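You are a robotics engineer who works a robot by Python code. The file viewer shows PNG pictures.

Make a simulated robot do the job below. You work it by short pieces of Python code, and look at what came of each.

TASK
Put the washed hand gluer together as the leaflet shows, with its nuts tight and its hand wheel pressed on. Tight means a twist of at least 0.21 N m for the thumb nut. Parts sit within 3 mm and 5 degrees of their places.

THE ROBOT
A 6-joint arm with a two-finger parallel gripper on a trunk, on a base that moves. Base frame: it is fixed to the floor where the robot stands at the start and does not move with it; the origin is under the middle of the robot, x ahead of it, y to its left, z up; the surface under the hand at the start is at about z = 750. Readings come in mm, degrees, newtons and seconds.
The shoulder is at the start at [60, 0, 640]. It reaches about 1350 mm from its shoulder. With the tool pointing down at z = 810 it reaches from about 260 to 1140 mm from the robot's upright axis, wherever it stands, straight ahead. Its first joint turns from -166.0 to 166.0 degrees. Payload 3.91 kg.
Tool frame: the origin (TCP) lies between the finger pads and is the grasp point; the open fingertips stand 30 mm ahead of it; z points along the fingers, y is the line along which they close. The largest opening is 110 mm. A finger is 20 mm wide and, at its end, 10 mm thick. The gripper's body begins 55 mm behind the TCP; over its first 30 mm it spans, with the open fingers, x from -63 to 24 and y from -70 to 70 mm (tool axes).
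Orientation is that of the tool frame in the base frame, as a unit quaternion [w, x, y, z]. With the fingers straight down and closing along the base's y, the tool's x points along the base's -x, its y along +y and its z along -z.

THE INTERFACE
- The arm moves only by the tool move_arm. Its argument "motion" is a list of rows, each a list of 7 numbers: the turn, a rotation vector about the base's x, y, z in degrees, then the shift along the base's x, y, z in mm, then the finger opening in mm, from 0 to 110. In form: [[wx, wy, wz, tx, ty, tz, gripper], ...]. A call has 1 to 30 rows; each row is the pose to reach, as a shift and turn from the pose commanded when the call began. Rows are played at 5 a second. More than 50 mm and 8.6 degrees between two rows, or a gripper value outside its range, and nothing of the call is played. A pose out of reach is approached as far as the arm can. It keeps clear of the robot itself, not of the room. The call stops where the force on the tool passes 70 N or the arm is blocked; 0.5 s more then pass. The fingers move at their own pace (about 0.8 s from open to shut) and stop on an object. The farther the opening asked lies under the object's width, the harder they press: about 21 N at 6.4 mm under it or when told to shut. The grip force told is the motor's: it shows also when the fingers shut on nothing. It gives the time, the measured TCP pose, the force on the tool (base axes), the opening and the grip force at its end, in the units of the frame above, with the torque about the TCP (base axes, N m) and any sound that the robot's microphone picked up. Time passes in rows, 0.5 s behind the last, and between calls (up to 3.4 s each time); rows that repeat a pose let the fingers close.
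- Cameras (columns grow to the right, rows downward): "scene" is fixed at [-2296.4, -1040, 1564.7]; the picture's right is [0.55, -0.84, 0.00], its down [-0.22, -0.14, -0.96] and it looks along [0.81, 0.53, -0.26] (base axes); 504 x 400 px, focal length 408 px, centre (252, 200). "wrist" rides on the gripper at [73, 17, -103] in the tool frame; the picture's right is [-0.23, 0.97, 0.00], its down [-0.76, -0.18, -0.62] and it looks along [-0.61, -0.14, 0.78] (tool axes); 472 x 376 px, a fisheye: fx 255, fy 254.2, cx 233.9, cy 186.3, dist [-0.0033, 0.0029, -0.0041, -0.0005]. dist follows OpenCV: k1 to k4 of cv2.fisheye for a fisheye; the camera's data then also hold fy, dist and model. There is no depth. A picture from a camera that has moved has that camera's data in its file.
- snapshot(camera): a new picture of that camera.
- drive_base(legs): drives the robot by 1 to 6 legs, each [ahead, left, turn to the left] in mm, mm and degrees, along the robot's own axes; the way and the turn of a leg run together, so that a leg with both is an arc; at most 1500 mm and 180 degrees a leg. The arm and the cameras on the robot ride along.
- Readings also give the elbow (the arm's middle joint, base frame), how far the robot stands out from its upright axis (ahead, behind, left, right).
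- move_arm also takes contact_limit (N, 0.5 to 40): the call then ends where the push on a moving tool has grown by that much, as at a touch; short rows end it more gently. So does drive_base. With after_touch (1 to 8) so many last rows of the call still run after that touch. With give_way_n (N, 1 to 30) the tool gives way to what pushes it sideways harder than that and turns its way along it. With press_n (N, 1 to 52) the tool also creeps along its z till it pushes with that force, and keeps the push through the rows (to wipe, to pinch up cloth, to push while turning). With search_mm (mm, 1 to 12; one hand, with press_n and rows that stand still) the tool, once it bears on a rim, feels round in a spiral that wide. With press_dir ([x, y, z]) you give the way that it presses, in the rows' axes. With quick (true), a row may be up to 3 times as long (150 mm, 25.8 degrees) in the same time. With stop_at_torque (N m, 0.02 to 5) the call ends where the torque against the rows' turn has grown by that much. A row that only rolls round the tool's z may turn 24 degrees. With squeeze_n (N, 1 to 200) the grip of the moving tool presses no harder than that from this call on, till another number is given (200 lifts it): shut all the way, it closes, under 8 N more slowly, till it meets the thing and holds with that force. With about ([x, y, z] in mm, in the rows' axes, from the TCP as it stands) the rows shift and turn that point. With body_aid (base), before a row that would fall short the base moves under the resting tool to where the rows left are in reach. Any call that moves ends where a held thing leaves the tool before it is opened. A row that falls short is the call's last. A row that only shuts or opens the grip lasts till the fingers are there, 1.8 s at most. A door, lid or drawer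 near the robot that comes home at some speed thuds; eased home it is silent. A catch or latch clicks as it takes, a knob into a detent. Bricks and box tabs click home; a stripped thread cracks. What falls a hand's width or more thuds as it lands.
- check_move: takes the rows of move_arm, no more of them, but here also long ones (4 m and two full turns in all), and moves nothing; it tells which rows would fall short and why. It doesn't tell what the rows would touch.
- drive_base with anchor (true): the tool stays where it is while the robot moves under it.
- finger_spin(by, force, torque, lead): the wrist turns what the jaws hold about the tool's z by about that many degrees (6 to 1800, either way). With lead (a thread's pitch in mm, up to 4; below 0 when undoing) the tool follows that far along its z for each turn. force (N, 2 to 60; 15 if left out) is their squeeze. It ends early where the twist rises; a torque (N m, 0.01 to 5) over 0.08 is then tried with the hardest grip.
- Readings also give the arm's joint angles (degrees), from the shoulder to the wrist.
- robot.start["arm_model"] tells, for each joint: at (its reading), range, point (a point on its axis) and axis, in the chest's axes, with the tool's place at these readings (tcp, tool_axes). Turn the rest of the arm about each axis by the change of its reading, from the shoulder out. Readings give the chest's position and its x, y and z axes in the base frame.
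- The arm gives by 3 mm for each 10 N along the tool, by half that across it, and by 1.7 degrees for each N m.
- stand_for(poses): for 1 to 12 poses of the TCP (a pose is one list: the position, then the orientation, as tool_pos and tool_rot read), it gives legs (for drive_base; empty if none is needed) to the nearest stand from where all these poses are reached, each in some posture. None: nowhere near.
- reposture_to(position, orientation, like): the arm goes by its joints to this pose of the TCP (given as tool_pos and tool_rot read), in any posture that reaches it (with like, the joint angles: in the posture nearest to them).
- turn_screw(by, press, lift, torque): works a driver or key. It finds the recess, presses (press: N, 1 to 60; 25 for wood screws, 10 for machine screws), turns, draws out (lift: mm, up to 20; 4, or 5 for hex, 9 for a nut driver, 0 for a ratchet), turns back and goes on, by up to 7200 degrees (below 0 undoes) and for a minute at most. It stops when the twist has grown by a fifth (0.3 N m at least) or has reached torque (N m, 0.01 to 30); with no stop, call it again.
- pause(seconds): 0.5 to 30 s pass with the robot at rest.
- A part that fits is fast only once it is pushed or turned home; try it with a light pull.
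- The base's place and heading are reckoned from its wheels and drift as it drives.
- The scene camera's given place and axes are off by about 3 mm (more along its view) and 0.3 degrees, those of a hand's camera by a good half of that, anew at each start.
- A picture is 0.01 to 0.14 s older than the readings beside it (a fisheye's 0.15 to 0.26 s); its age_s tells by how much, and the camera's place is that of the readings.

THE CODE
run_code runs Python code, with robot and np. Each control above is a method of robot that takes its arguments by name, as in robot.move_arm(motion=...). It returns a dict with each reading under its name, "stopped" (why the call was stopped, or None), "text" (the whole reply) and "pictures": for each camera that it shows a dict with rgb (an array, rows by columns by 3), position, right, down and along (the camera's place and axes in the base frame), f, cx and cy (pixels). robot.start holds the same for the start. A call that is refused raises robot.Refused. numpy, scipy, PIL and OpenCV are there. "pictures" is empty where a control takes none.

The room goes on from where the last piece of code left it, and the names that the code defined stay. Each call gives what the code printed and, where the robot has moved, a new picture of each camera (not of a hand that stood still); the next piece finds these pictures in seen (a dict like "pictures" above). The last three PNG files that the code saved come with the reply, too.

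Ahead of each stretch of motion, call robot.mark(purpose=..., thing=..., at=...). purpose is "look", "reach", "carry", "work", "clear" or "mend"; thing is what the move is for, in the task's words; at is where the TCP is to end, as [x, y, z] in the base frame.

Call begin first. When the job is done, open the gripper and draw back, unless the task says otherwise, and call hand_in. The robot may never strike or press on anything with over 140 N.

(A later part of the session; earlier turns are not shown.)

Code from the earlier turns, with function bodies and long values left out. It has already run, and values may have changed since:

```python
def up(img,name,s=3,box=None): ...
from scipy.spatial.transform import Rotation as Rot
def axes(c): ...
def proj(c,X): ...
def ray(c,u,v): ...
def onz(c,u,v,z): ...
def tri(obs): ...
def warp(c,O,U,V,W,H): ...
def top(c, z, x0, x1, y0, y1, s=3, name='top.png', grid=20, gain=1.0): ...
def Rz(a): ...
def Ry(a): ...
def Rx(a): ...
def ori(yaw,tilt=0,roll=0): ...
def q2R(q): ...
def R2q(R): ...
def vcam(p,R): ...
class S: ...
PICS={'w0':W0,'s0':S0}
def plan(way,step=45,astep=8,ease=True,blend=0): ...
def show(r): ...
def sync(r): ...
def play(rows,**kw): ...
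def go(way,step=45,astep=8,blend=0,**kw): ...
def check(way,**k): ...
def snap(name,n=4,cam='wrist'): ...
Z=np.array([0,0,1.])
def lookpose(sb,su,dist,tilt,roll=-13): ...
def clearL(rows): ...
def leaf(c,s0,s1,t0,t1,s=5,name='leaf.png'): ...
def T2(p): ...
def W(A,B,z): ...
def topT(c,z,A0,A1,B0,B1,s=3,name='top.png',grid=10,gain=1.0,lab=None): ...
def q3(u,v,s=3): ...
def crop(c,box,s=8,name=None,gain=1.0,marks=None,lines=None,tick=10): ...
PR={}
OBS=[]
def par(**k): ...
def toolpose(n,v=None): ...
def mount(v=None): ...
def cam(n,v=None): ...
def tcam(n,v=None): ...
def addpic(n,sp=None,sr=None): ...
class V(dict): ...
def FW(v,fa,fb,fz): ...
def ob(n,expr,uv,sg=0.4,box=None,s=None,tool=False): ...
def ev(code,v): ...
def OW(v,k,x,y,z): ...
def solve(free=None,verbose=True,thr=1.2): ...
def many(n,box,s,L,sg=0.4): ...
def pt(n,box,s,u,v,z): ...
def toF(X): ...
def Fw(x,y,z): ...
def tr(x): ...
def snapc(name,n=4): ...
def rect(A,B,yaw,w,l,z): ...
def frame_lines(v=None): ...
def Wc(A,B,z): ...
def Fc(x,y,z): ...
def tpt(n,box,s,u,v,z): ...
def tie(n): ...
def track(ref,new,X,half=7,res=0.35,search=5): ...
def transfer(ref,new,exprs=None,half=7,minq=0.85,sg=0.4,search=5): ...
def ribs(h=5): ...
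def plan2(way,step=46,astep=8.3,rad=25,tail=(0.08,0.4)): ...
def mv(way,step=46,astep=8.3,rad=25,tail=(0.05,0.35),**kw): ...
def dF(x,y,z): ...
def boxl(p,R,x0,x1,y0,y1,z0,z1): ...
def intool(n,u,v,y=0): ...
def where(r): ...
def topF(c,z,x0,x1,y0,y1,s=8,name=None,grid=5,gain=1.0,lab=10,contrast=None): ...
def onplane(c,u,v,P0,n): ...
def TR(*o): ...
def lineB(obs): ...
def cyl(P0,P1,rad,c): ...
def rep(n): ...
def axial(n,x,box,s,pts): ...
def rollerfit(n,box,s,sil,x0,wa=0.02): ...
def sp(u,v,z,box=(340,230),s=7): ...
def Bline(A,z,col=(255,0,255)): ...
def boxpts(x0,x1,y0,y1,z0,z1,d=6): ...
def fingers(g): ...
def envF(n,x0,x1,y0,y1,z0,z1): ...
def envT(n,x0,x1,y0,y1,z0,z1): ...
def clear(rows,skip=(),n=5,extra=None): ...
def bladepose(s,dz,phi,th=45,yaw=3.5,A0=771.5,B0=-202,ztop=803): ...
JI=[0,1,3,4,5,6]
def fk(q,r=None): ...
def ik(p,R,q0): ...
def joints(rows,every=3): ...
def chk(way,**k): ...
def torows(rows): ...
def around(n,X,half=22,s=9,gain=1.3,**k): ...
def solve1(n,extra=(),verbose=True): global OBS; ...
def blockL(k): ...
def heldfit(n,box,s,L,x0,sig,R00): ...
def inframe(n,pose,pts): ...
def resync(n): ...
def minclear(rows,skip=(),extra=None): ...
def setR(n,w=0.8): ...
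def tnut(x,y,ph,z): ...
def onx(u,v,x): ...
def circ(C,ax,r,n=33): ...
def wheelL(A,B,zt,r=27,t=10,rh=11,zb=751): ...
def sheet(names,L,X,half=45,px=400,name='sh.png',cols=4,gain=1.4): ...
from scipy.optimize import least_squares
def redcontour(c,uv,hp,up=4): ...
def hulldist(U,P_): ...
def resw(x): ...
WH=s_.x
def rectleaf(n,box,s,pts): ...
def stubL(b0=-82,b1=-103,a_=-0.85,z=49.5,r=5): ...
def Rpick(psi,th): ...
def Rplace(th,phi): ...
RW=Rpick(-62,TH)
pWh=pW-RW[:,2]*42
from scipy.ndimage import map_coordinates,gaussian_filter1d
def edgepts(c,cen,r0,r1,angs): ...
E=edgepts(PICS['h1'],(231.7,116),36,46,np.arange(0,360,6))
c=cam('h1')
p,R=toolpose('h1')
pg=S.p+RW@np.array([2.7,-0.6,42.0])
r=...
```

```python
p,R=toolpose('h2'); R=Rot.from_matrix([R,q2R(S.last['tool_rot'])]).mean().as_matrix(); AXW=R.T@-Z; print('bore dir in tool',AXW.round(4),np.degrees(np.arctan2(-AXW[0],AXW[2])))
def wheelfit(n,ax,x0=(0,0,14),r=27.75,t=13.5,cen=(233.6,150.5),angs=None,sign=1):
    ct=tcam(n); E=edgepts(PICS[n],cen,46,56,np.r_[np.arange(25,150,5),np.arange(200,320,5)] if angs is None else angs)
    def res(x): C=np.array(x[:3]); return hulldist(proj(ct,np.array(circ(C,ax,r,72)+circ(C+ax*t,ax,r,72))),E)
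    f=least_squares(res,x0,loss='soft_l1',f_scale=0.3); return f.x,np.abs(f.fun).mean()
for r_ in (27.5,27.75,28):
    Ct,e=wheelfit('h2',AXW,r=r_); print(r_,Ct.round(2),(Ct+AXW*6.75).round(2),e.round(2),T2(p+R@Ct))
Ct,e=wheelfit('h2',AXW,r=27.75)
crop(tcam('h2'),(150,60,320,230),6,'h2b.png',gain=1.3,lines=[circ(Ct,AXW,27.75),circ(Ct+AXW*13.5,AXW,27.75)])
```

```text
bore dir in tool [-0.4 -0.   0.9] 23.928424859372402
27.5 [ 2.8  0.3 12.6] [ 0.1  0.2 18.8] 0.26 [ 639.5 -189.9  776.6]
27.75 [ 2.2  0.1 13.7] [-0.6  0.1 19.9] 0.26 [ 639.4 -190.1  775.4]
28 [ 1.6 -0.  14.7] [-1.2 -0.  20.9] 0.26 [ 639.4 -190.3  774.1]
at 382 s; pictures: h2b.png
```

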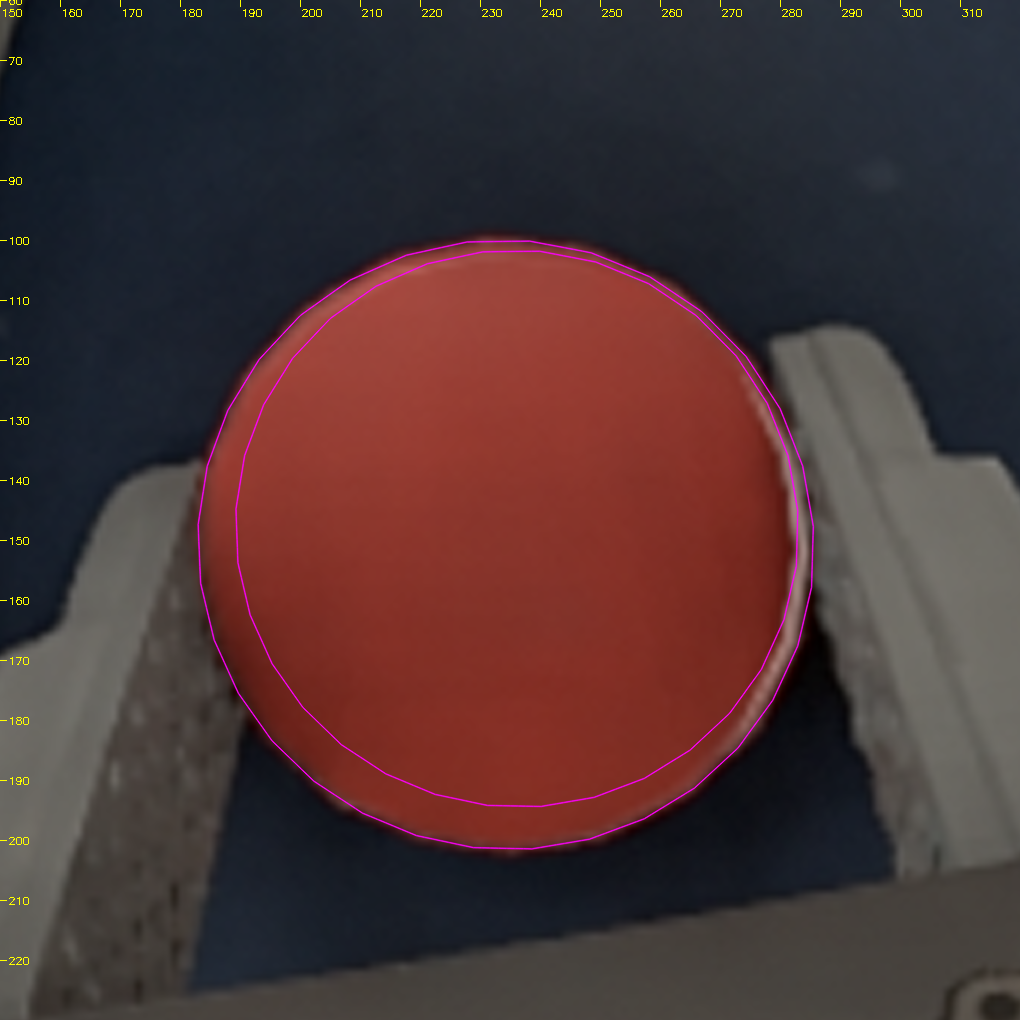

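```python
HUB=Ct+AXW*24.6
wheelpts=np.array(circ(Ct,AXW,28,24)+circ(Ct+AXW*13.5,AXW,28,24)+circ(HUB,AXW,13,12))
RI=Rplace(23.9,0); print((RI@AXW)@np.array([dF(1,0,0),dF(0,1,0),Z]).T)
def tcp_for(a_,b_,z,R=None): R=RI if R is None else R; return Fw(a_,b_,z)-R@HUB
pv=tcp_for(-0.85,-122,49.5+42)
def slerp(Ra,Rb,t): return Rot.from_rotvec(t*Rot.from_matrix(Rb@Ra.T).as_rotvec()).as_matrix()@Ra
print(np.degrees(Rot.from_matrix(RI@S.R.T).magnitude()),T2(pv))
way=[(S.p+Z*45+W(3,-5,0),None,None),(W(625,-290,885),slerp(S.R,RI,0.3),None),(W(560,-345,900),slerp(S.R,RI,0.75),None),(pv+Z*18+dF(0,-8,0),RI,None),(pv,None,None)]
rows=plan2(way,rad=22); dense=plan2(way,step=8,astep=3,rad=22)
m=minclear(dense[2:],extra=wheelpts); joints(rows,2)
print(robot.check_move(motion=torows(rows))['text'],len(rows))
```

```text
[0. 1. 0.]
160.23472830318815 [ 520.2 -330.2  859.8]
clearances [('body', 'highR', 20.9, 0), ('held', 'table', 25.1, 0), ('held', 'stub', 28.5, 60), ('fingers', 'table', 29.9, 0), ('body', 'nutR', 30.1, 6)] of 61
1 [ 47.9  13.  101.9  14.2  84.7  32.4]
3 [ 51.3  11.4 101.6  17.1  82.6  14.8]
5 [ 55.2  10.6 101.1  21.4  81.7  -3.6]
7 [ 59.2  10.6 100.1  26.5  82.7 -22.1]
9 [ 62.4  10.3 101.2  32.   84.  -40.5]
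11 [ 65.5  10.7 101.7  36.9  87.3 -58.5]
13 [ 68.2  11.8 101.7  40.6  92.1 -75.7]
15 [ 70.4  13.3 101.   42.8  98.1 -92.2]
17 [  71.7   14.8  101.    43.7  103.9 -108.4]
19 [  72.2   16.1  101.8   42.9  108.9 -124.8]
21 [  72.    17.3  102.7   40.5  113.3 -141.6]
23 [  71.8   17.5  104.2   40.2  112.  -143.1]
would fall short: row 22, 23 (row 22: the arm would meet the robot's body; short by 12.0 mm and 2.0 degrees; no clear posture reaches the last pose from here; it does with the base -71.0 mm ahead and 71.0 to the left; it does with the tool turned by [-2.0, -6.0, -14.0] degrees about the base axes; with body_aid the robot looks for a place from which the rows are in reach) 23
at 382 s; pictures: scene, wrist
```

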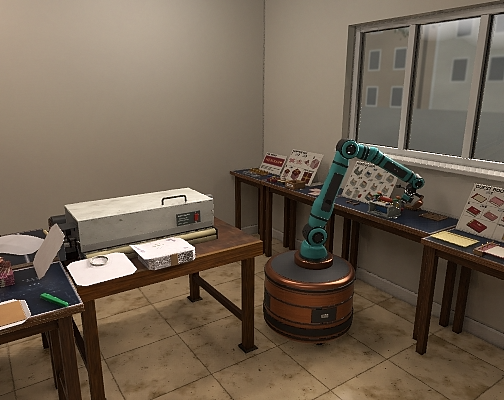

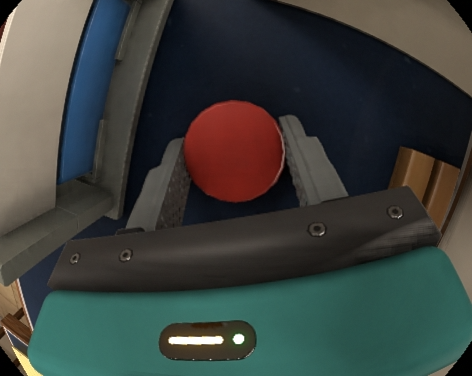

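```python
def mkway(R,pv):
    return [(S.p+Z*45+W(3,-5,0),None,None),(W(625,-290,885),slerp(S.R,R,0.3),None),(W(560,-335,890),slerp(S.R,R,0.75),None),(pv,R,None)]
for phi in (-25,-15,0,15,25,40):
    R=Rplace(23.9,phi)
    for (b_,h_) in ((-122,42),(-112,0),(-92,0)):
        pv_=tcp_for(-0.85,b_,49.5+h_,R); rows=plan2(mkway(R,pv_),rad=22)
        q=np.array(S.last['joint angles'])[JI]
        for p_,R_,g_ in rows: q=ik(p_,R_,q)
        print(phi,b_,h_,q.round(),robot.check_move(motion=torows(rows))['text'][:130])
```

```text
-25 -122 42 [  74.   16.  108.   48.  108. -166.] would fall short: row 22, 23, 24 (row 22: the arm would meet the robot's body; short by 7.0 mm and 6.0 degrees; no clear posture r
-25 -112 0 [  74.   17.  111.   47.  104. -169.] would fall short: row 22, 23, 24 (row 22: the arm would meet the robot's body; short by 7.0 mm and 4.0 degrees; no clear posture r
-25 -92 0 [  73.   16.  112.   48.  103. -169.] would fall short: row 22, 23, 24 (row 22: the arm would meet the robot's body; short by 5.0 mm and 2.0 degrees; no clear posture r
-15 -122 42 [  73.   16.  106.   44.  109. -156.] would fall short: row 23, 24 (row 23: the arm would meet the robot's body; short by 6.0 mm and 5.0 degrees; no clear posture reach
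-15 -112 0 [  73.   18.  109.   44.  106. -159.] would fall short: row 23, 24 (row 23: the arm would meet the robot's body; short by 5.0 mm and 3.0 degrees; no clear posture reach
-15 -92 0 [  72.   16.  111.   45.  105. -159.] would fall short: row 24 (row 24: the arm would meet the robot's body; short by 4.0 mm and 2.0 degrees; no clear posture reaches t
0 -122 42 [  72.   18.  104.   40.  112. -143.] every row is in reach
0 -112 0 [  71.   19.  107.   40.  108. -146.] every row is in reach
0 -92 0 [  70.   18.  109.   40.  107. -145.] every row is in reach
15 -122 42 [  70.   19.  102.   37.  116. -130.] every row is in reach
15 -112 0 [  70.   20.  105.   36.  112. -132.] every row is in reach
15 -92 0 [  69.   19.  107.   37.  111. -132.] every row is in reach
25 -122 42 [  70.   20.  101.   35.  119. -122.] would fall short: row 18, 19, 20 (row 18: joint 5 at its end (1 is at the shoulder); short by 11.0 mm and 8.0 degrees; no clear po
25 -112 0 [  69.   21.  104.   34.  115. -124.] every row is in reach
25 -92 0 [  68.   20.  106.   35.  114. -123.] every row is in reach
40 -122 42 [  68.   22.  100.   33.  123. -109.] would fall short: row 15, 16, 17, 18, 19 (row 15: joint 5 at its end (1 is at the shoulder); short by 9.0 mm and 7.0 degrees; no c
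40 -112 0 [  68.   23.  103.   32.  119. -111.] would fall short: row 15, 16, 17, 18, 19 (row 15: joint 5 at its end (1 is at the shoulder); short by 5.0 mm and 3.0 degrees; no c
40 -92 0 [  67.   22.  105.   33.  118. -111.] would fall short: row 16, 17, 18, 19 (row 16: joint 5 at its end (1 is at the shoulder); short by 20.0 mm and 8.0 degrees; no clea
at 382 s; pictures: scene, wrist
```

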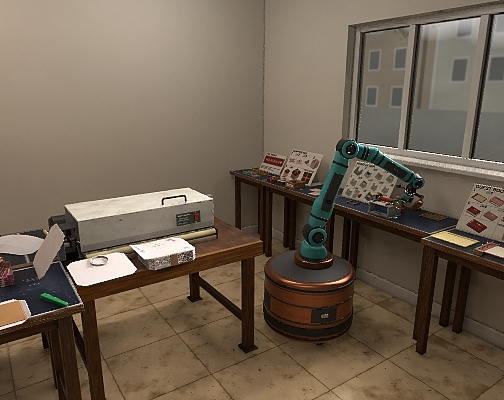

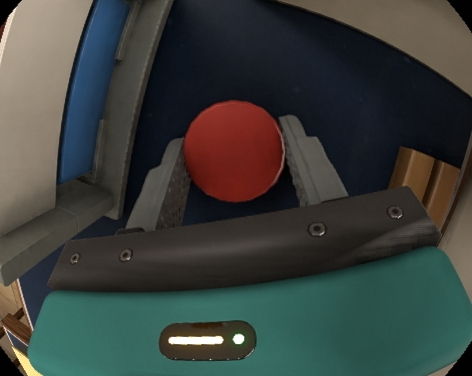

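```python
RI=Rplace(23.9,7); pv=tcp_for(-0.85,-118,49.5+40)
way=[(S.p+Z*45+W(3,-5,0),None,None),(W(625,-290,880),slerp(S.R,RI,0.3),None),(W(562,-340,885),slerp(S.R,RI,0.72),None),(pv,RI,None)]
rows=plan2(way,rad=22); dense=plan2(way,step=8,astep=3,rad=22)
m=minclear(dense[2:],extra=wheelpts); joints(rows,5)
t=robot.check_move(motion=torows(rows))['text']; print(t,len(rows))
if m>6 and t.startswith('every'):
    robot.mark(purpose='carry',thing='hand wheel',at=pv.tolist())
    r=play(rows); S.last=robot.pause(seconds=0.5); print(S.last['joint angles']); snapc('h3')
    crop(cam('h3'),(110,0,390,230),4.3,'h3.png',lines=frame_lines()+stubL(b1=-104.8,r=5.2),gain=1.3)
    crop(tcam('h3'),(150,60,320,230),6,'h3b.png',gain=1.3,lines=[circ(Ct,AXW,27.75)])
```

```text
clearances [('body', 'highR', 20.9, 0), ('held', 'stub', 24.4, 56), ('held', 'table', 25.3, 0), ('held', 'nutR', 29.2, 56), ('held', 'highR', 29.4, 28)] of 57
1 [ 47.9  13.  101.9  14.2  84.7  32.4]
6 [ 57.7  11.2 100.2  24.7  83.4 -13.4]
11 [ 65.8  12.  101.6  36.8  89.8 -58.8]
16 [  70.7   15.4  101.7   41.9  103.3 -100.5]
21 [  70.9   18.   103.7   38.6  113.1 -136.3]
22 [  70.9   18.   103.8   38.5  113.3 -137. ]
every row is in reach 22
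t 386.4 pos [ 356.3 -501.1  855.4] yaw 67.5 z [0.304, 0.865, -0.399] F [0.6, 0.0, 0.2] T [-0.02, 0.03, 0.01] gap 54.2 gf 21.0 stopped None
   | joints allow a turn about the tool's z of: [270.0, 0.0]
[71.1, 17.8, 0.0, 104.0, 38.5, 113.4, -137.0]
h3 cmd [ 521.1 -326.2  857.8] read [ 522.  -328.   856.6] drot [0.32, 0.27, -0.14]
at 387 s; pictures: scene, wrist, h3.png, h3b.png
```

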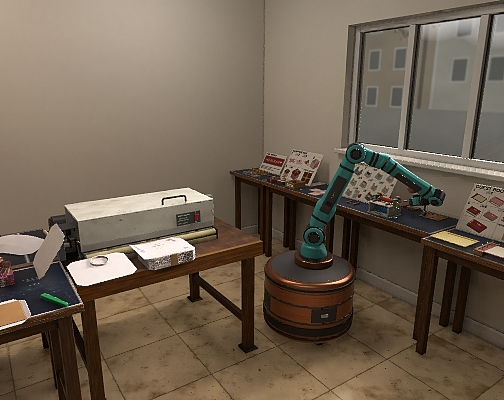

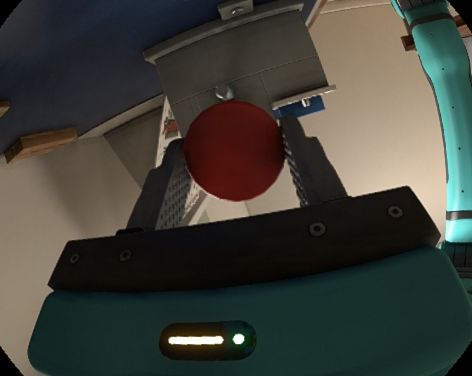

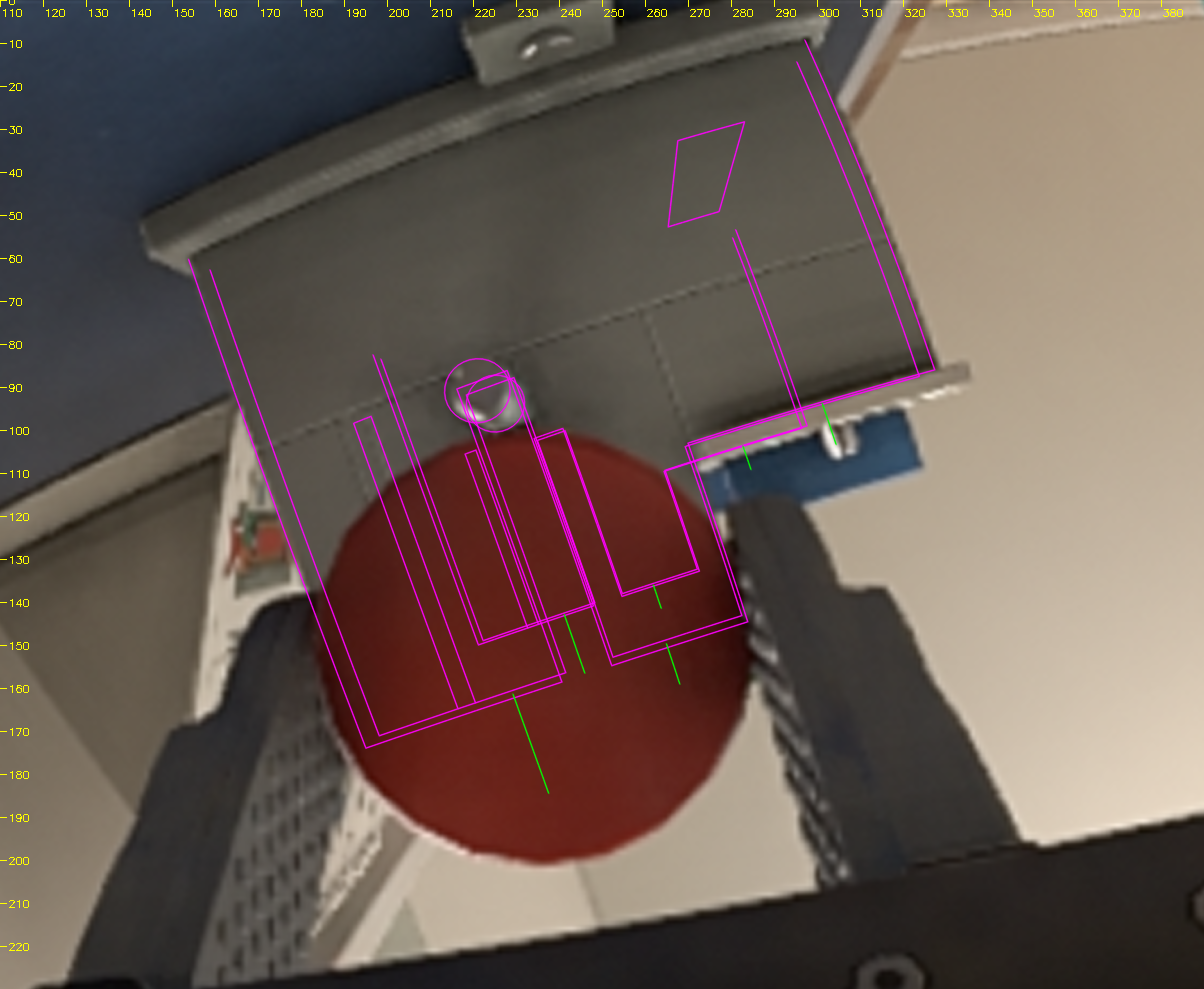

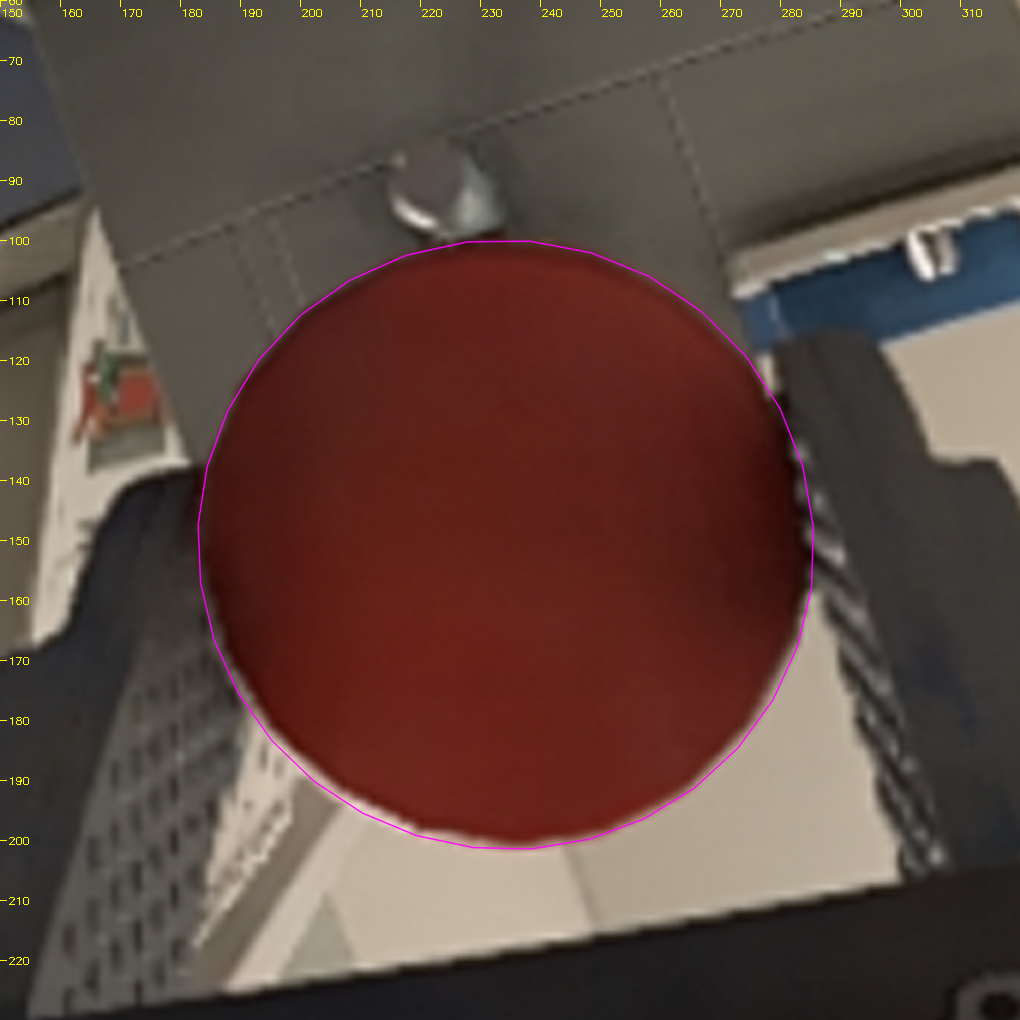

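```python
crop(cam('h3'),(205,72,245,107),24,'h3s.png',gain=1.6)
crop(cam('h3'),(135,0,345,120),6,'h3f.png',gain=1.7)
```

```text
at 387 s; pictures: h3s.png, h3f.png
```

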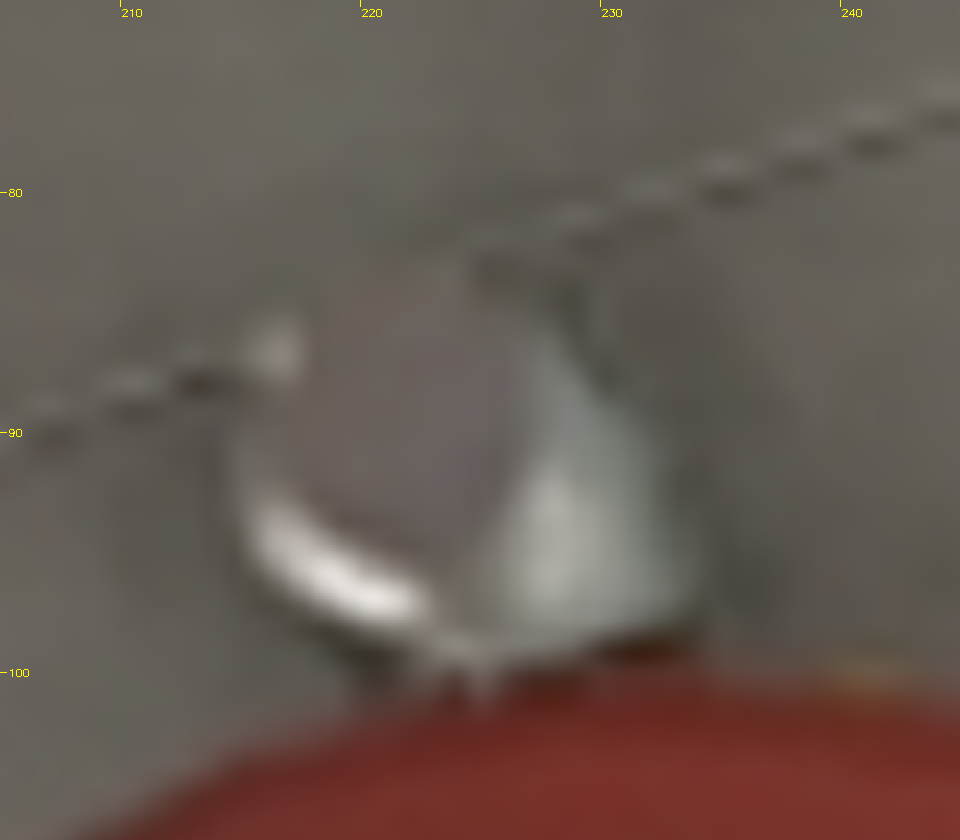

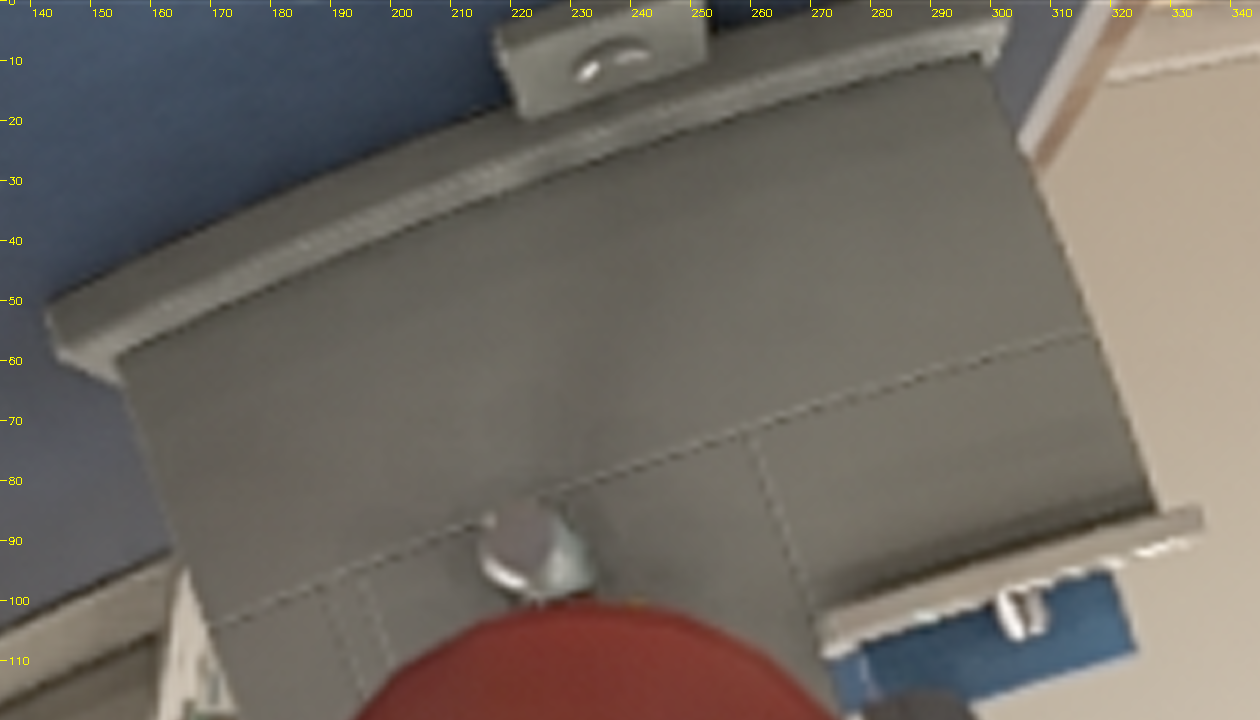

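```python
n='h3'
for k in 'xyz': PR[n+'_'+k]=(0,2.0)
many(n,(135,0),6,[('F(ca2,-bo,0)',114,360),('F(ca0,-bo,0)',980,53),('F(p1,-bp,h1+hp)',1025,638)],0.5)
ob(n,'F(ca1,-bo,hsl)',(135+749/6,433/6),1.0); ob(n,'F(ca0,-bo,hsl)',(135+1093/6,330/6),1.0); ob(n,'F(ca2,-bo,hsl)',(135+207/6,630/6),1.0)
solve1(n)
def onb(n,u,v,b_):
    c=cam(n); d=ray(c,u,v); p=np.asarray(c['position']); nb=dF(0,1,0); return toF(T2(p+d*((Fw(0,b_,0)-p)@nb)/(d@nb)))
print('stub',onb(n,221.4,89.3,-104.8),onb(n,221.9,90.5,-103.3),onb(n,221.6,89.9,-104.5))
FEAT={'seamA':(749,433),'seamF':(1093,330),'seamR':(207,630),'cR':(114,360),'cF':(980,53)}
for k,(u,v) in FEAT.items(): print(k,onb(n,135+u/6,v/6,-81.54))
p,R=toolpose(n); print('hub',toF(T2(p+R@HUB)),'axis',np.round((R@AXW)@np.array([dF(1,0,0),dF(0,1,0),Z]).T,4))
print(wheelfit('h3',AXW) if False else '')
ct=tcam('h3'); Yv=PICS['h3']['rgb']
```

```text
[(-0.2, -0.3), (-0.2, -0.1), (-0.4, -2.9), (0.9, 2.8), (1.5, 3.3), (1.2, 3.5)]
h3 tcp in frame [   1.5 -154.7   95.6] yaw 89.87 z*100 [ -4.7  91.6 -39.9] true-cmd [ 1.4 -0.4 -1.4]
stub [  -1.1 -104.8   48.6] [  -1.  -103.3   49.3] [  -1.1 -104.5   49. ]
seamA [-30.8 -81.5  42.2]
seamF [-78.  -81.5  41.6]
seamR [ 44.  -81.5  41.4]
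cR [ 43.9 -81.5   0.3]
cF [-78.3 -81.5   0.1]
hub [   0.6 -118.4   88.2] axis [0. 1. 0.]
at 387 s; pictures: none, as the robot has not moved
```

```python
OBS[:]=[o for o in OBS if not(o[0]=='h3' and('hsl' in o[1] or 'p1' in o[1]))]
ob(n,'F(ca1,-bo,hg)',(135+749/6,433/6),0.6); ob(n,'F(ca0,-bo,hg)',(135+1093/6,330/6),0.6); ob(n,'F(ca2,-bo,hg)',(135+207/6,630/6),0.6)
solve1(n)
print('stub',onb(n,221.4,89.3,-104.8),onb(n,221.9,90.5,-103.3),onb(n,221.6,89.9,-104.5))
FP={k:onb(n,135+u/6,v/6,-81.54) for k,(u,v) in FEAT.items()}; print(FP)
p,R=toolpose(n); hub=toF(T2(p+R@HUB)); print('hub',hub,'axis',[round(float((R@AXW)@d),4) for d in (dF(1,0,0),dF(0,1,0),Z)])
def edge2(n,cen,angs,sgn):
    Y=PICS[n]['rgb']@[0.3,0.5,0.2]; out=[]; rr=np.arange(46,56,0.1)
    for t in np.radians(angs):
        v=map_coordinates(Y,[cen[1]+rr*np.sin(t),cen[0]+rr*np.cos(t)],order=3,mode='nearest'); g=np.abs(np.gradient(gaussian_filter1d(v,4))); i=np.argmax(g); out.append([cen[0]+rr[i]*np.cos(t),cen[1]+rr[i]*np.sin(t)])
    return np.array(out)
for nn in('h2','h3'):
    E=edge2(nn,(233.6,150.5),np.r_[np.arange(25,130,5),np.arange(205,310,5)],1)
    f=least_squares(lambda x:np.hypot(E[:,0]-x[0],E[:,1]-x[1])-x[2],[233,150,50],loss='soft_l1',f_scale=0.3); print(nn,f.x.round(2))
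```

```text
[(0.0, -0.1), (-0.2, 0.1), (-0.3, -0.4), (0.2, 0.1), (0.3, 0.4)]
h3 tcp in frame [   1.6 -155.1   95.5] yaw 89.89 z*100 [ -4.8  91.6 -39.9] true-cmd [ 1.5 -0.9 -1.5]
stub [  -1.  -104.8   48.5] [  -0.9 -103.3   49.2] [  -1.  -104.5   48.9]
{'seamA': array([-30.8, -81.5,  42.1]), 'seamF': array([-78. , -81.5,  41.5]), 'seamR': array([ 44.2, -81.5,  41.3]), 'cR': array([ 44.1, -81.5,   0.1]), 'cF': array([-78.4, -81.5,  -0. ])}
hub [   0.7 -118.8   88.2] axis [0.006, 1.0, 0.0035]
h2 [234.  150.7  51. ]
h3 [234.1 150.3  50.6]
at 387 s; pictures: none, as the robot has not moved
```

```python
dR=Rz(0.3)@Rot.from_rotvec(np.radians(-0.15)*dF(1,0,0)).as_matrix()
hubc=S.p+S.R@HUB; R1=dR@S.R; p1_=hubc+dF(-1.7,8,-39.3)-R1@HUB
rows=[(S.p+(p1_-S.p)*0.6+dF(0,-2,0),R1,S.g),(p1_,R1,S.g)]
minclear(rows,extra=wheelpts); t=robot.check_move(motion=torows(rows))['text']; print(t)
if t.startswith('every'):
    robot.mark(purpose='carry',thing='hand wheel',at=p1_.tolist())
    r=play(rows,contact_limit=5); S.last=robot.pause(seconds=0.5); print(S.last['mean force'],S.last['ft_torque']); snapc('h4')
    crop(cam('h4'),(140,40,360,190),5.6,'h4f.png',gain=1.7)
    crop(cam('h4'),(140,40,360,190),5.6,'h4g.png',gain=1.7,lines=frame_lines()+stubL(b1=-104.8,r=5.2,a_=-1,z=48.9))
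```

```text
clearances [('held', 'stub', 5.8, 1), ('fingers', 'stub', 13.9, 1), ('cam', 'table', 25.4, 1), ('held', 'highR', 28.0, 1), ('fingers', 'plateF', 28.4, 1)] of 2
every row is in reach
t 389.0 pos [ 359.9 -493.8  817.4] yaw 67.8 z [0.301, 0.865, -0.401] F [0.2, 0.5, -0.4] T [-0.01, 0.05, 0.01] gap 54.2 gf 21.2 stopped None
   | joints allow a turn about the tool's z of: [280.0, 0.0]
[0.03, -0.58, -0.49] [-0.04, 0.01, 0.0]
h4 cmd [ 519.6 -318.1  818.6] read [ 520.9 -318.7  817.9] drot [0.11, -0.04, 0.2]
at 389 s; pictures: scene, wrist, h4f.png, h4g.png
```

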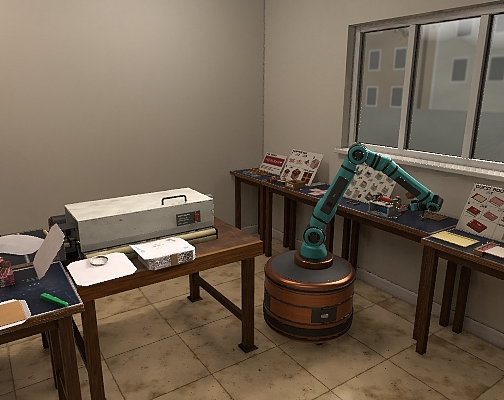

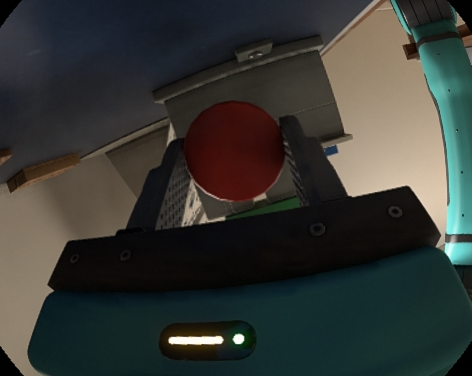

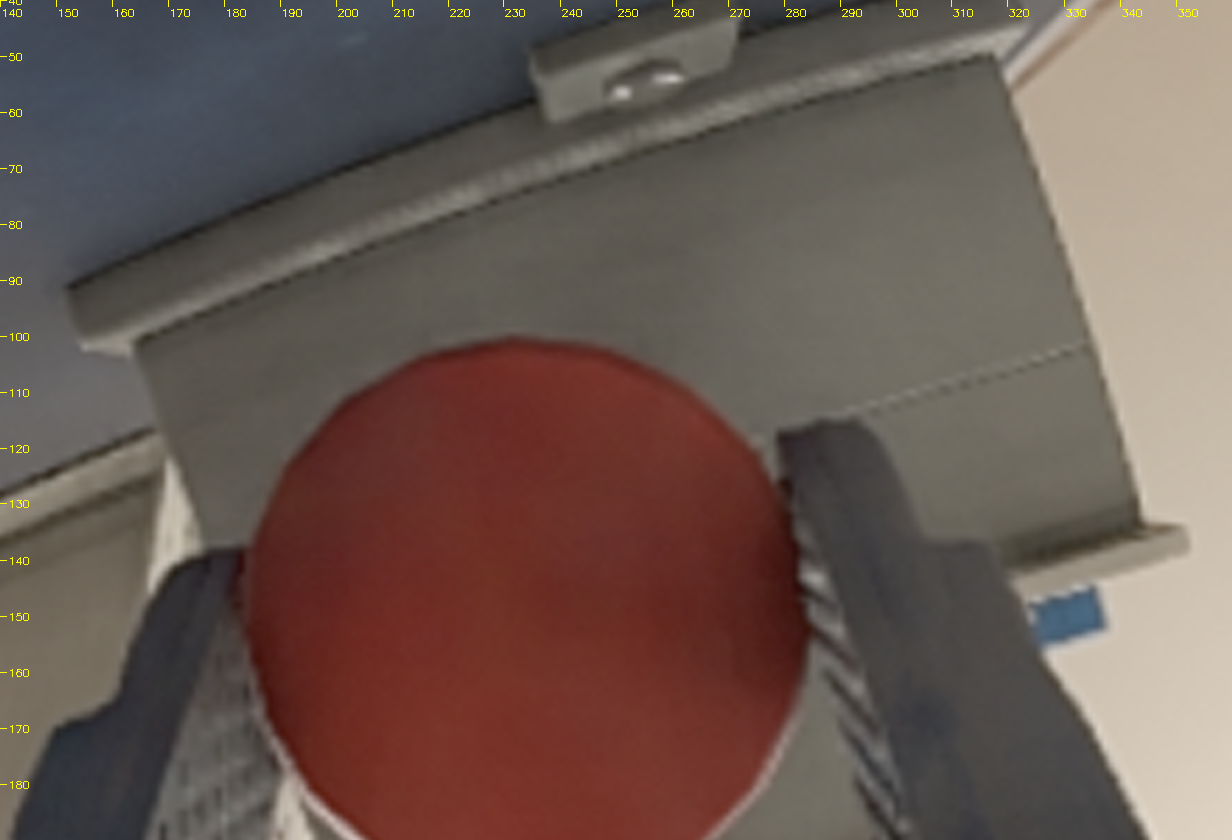

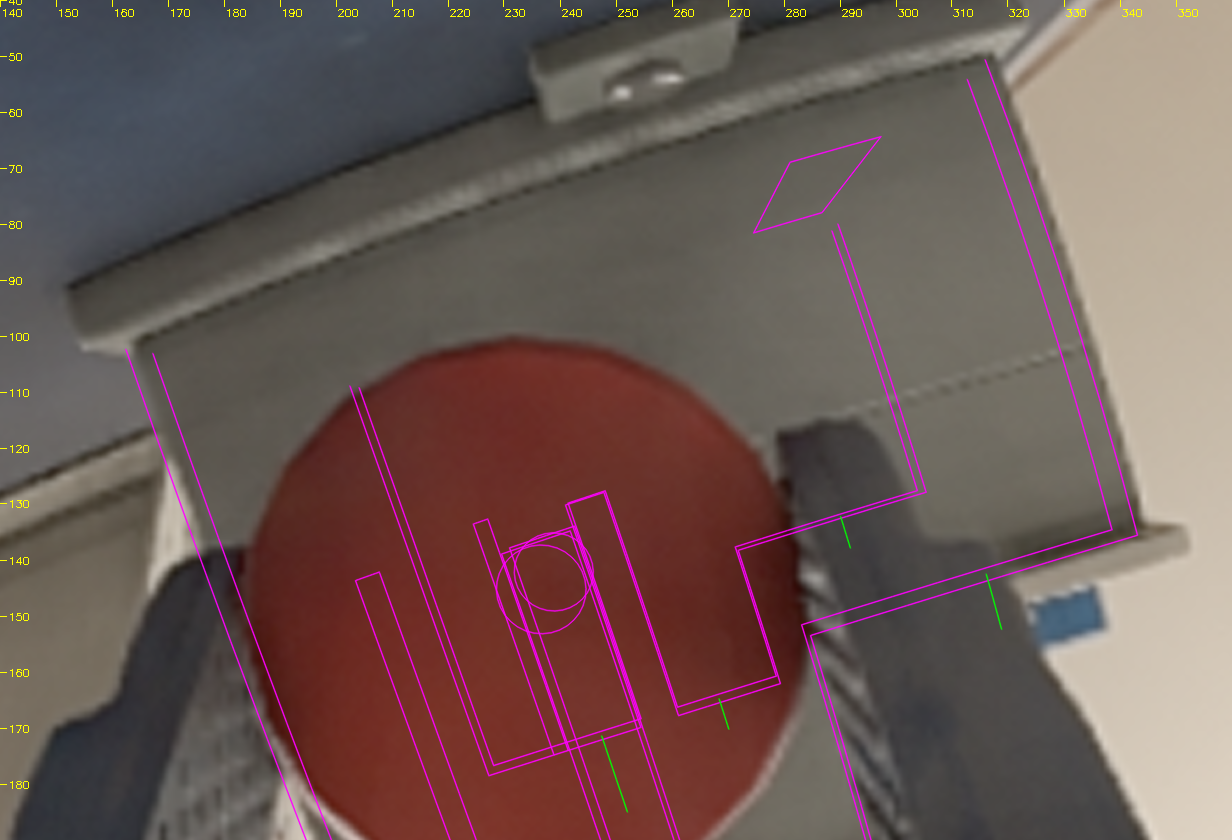

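```python
n='h4'
for k in 'xyz': PR[n+'_'+k]=(0,2.0)
ex=lambda k:'F(%.2f,%.2f,%.2f)'%tuple(FP[k])
many(n,(140,40),5.6,[(ex('cR'),133,343),(ex('cF'),994,54),(ex('seamF'),1089,344)],0.4)
ob(n,'F(ca0,-bo,h1)',(140+1142/5.6,40+522/5.6),0.8)
solve1(n)
p,R=toolpose(n); hub=toF(T2(p+R@HUB)); print('hub',hub,'axis',[round(float((R@AXW)@d),4) for d in (dF(1,0,0),dF(0,1,0),Z)])
crop(cam('h4'),(160,170,320,230),7,'h4b.png',gain=1.8,lines=frame_lines())
```

```text
[(0.1, -0.1), (-0.3, -0.1), (0.1, 0.0), (0.2, 1.0)]
h4 tcp in frame [   1.2 -147.2   57.6] yaw 90.49 z*100 [ -5.5  91.4 -40.2] true-cmd [ 2.6 -1.  -0.1]
hub [  -0.1 -111.    50.1] axis [-0.0051, 1.0, -0.0002]
at 389 s; pictures: h4b.png
```

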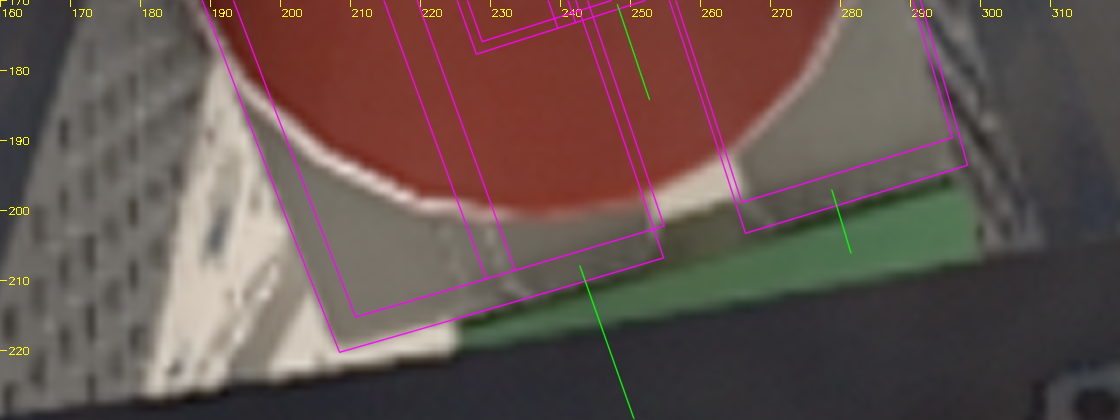

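```python
nb=dF(0,1,0)
pA=S.p+dF(-0.9,0,-1.1); PA0=np.array(S.last['tool_pos']); CA0=pA.copy()
robot.mark(purpose='work',thing='hand wheel',at=(pA+nb*20).tolist())
rows=[(pA+nb*d,S.R,S.g) for d in (2,4,6,8,10,12,14,16,18,20,22)]
r=play(rows,contact_limit=6); print('moved',toF(T2(r['tool_pos']))-toF(T2(PA0)),'F',T2(r['ft_force']),'T',T2(np.array(r['ft_torque'])*1000))
S.last=robot.pause(seconds=0.5); print(T2(S.last['mean force'])); snapc('h5')
crop(cam('h5'),(140,30,370,220),5.3,'h5f.png',gain=1.7)
```

```text
t 392.5 pos [ 366.2 -475.4  816.9] yaw 67.7 z [0.302, 0.865, -0.401] F [-1.7, -1.2, 2.3] T [0.0, -0.01, -0.04] gap 54.2 gf 21.1 stopped stopped in row 11: the force on the tool changed by as much as was asked; the commanded pose now lies on the row's line, as far along as the tool got
   | joints allow a turn about the tool's z of: [280.0, 0.0]
   | heard: snap
   | stopped in row 11: the force on the tool changed by as much as was asked; the commanded pose now lies on the row's line, as far along as the tool got
moved [-1.2 19.3 -0.7] F [-1.1 -1.8  2.3] T [  3.8  -9.2 -40. ]
[-1.  -0.4  1.5]
h5 cmd [ 520.3 -299.1  816.9] read [ 519.5 -301.1  818.6] drot [-0.06, -0.02, 0.1]
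at 393 s; pictures: scene, wrist, h5f.png
```

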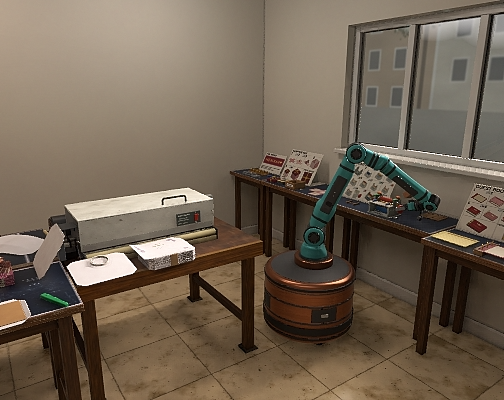

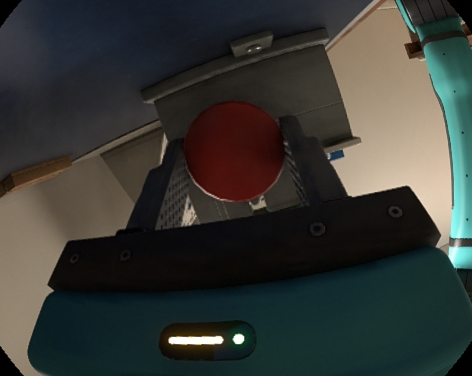

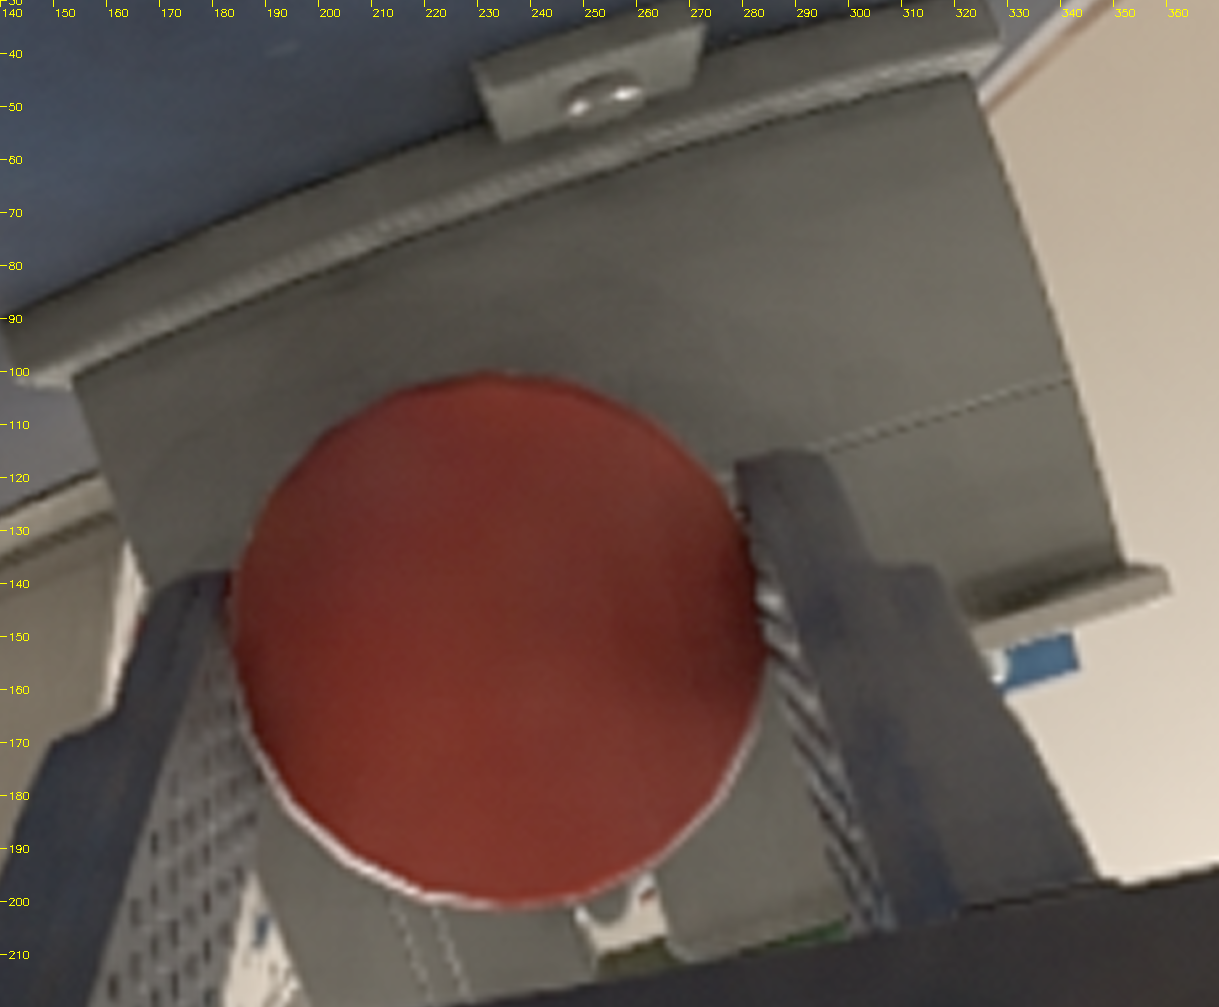

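```python
n='h5'
for k in 'xyz': PR[n+'_'+k]=(0,2.0)
many(n,(140,30),5.3,[(ex('cR'),73,378),(ex('cF'),969,73),(ex('seamF'),1073,379)],0.4)
ob(n,'F(ca0,-bo,h1)',(140+1126/5.3,30+568/5.3),0.8)
solve1(n)
p,R=toolpose(n); hub=toF(T2(p+R@HUB)); print('hub',hub,'outer face',toF(T2(p+R@Ct)),'axis',[round(float((R@AXW)@d),4) for d in (dF(1,0,0),dF(0,1,0),Z)])
E=edge2('h5',(233.6,150.5),np.r_[np.arange(25,130,5),np.arange(205,310,5)],1)
f=least_squares(lambda x:np.hypot(E[:,0]-x[0],E[:,1]-x[1])-x[2],[233,150,50],loss='soft_l1',f_scale=0.3); print(f.x.round(2))
```

```text
[(-0.0, -0.1), (0.1, 0.1), (-0.2, -0.2), (0.0, 0.5)]
h5 tcp in frame [   0.2 -128.1   56.7] yaw 90.39 z*100 [ -5.4  91.4 -40.2] true-cmd [ 1.  -1.   0.6]
hub [ -1.  -91.9  49.3] outer face [  -0.9 -116.5   49.3] axis [-0.0033, 1.0, 0.0005]
[234.  150.1  50.2]
at 393 s; pictures: none, as the robot has not moved
```

```python
P5=np.array(S.last['tool_pos'])
robot.mark(purpose='work',thing='hand wheel',at=(S.p+nb*2).tolist())
rows=[(S.p+nb*d,S.R,S.g) for d in (1.5,3,4.5,6)]
r=play(rows,contact_limit=12); print('moved',toF(T2(r['tool_pos']))-toF(T2(P5)),'F',T2(r['ft_force']))
snapc('h6'); crop(cam('h6'),(140,30,370,220),5.3,'h6f.png',gain=1.7)
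```

```text
t 394.4 pos [ 366.3 -475.4  816.9] yaw 67.6 z [0.303, 0.864, -0.402] F [0.9, -3.9, 1.5] T [0.0, -0.06, -0.07] gap 54.2 gf 21.2 stopped stopped in row 4: the force on the tool changed by as much as was asked; the commanded pose now lies on the row's line, as far along as the tool got
   | joints allow a turn about the tool's z of: [280.0, 0.0]
   | stopped in row 4: the force on the tool changed by as much as was asked; the commanded pose now lies on the row's line, as far along as the tool got
moved [0.1 0.  0. ] F [ 2.3 -3.3  1.5]
h6 cmd [ 520.3 -299.   816.9] read [ 519.6 -301.1  818.7] drot [-0.03, 0.02, 0.18]
at 394 s; pictures: scene, wrist, h6f.png
```

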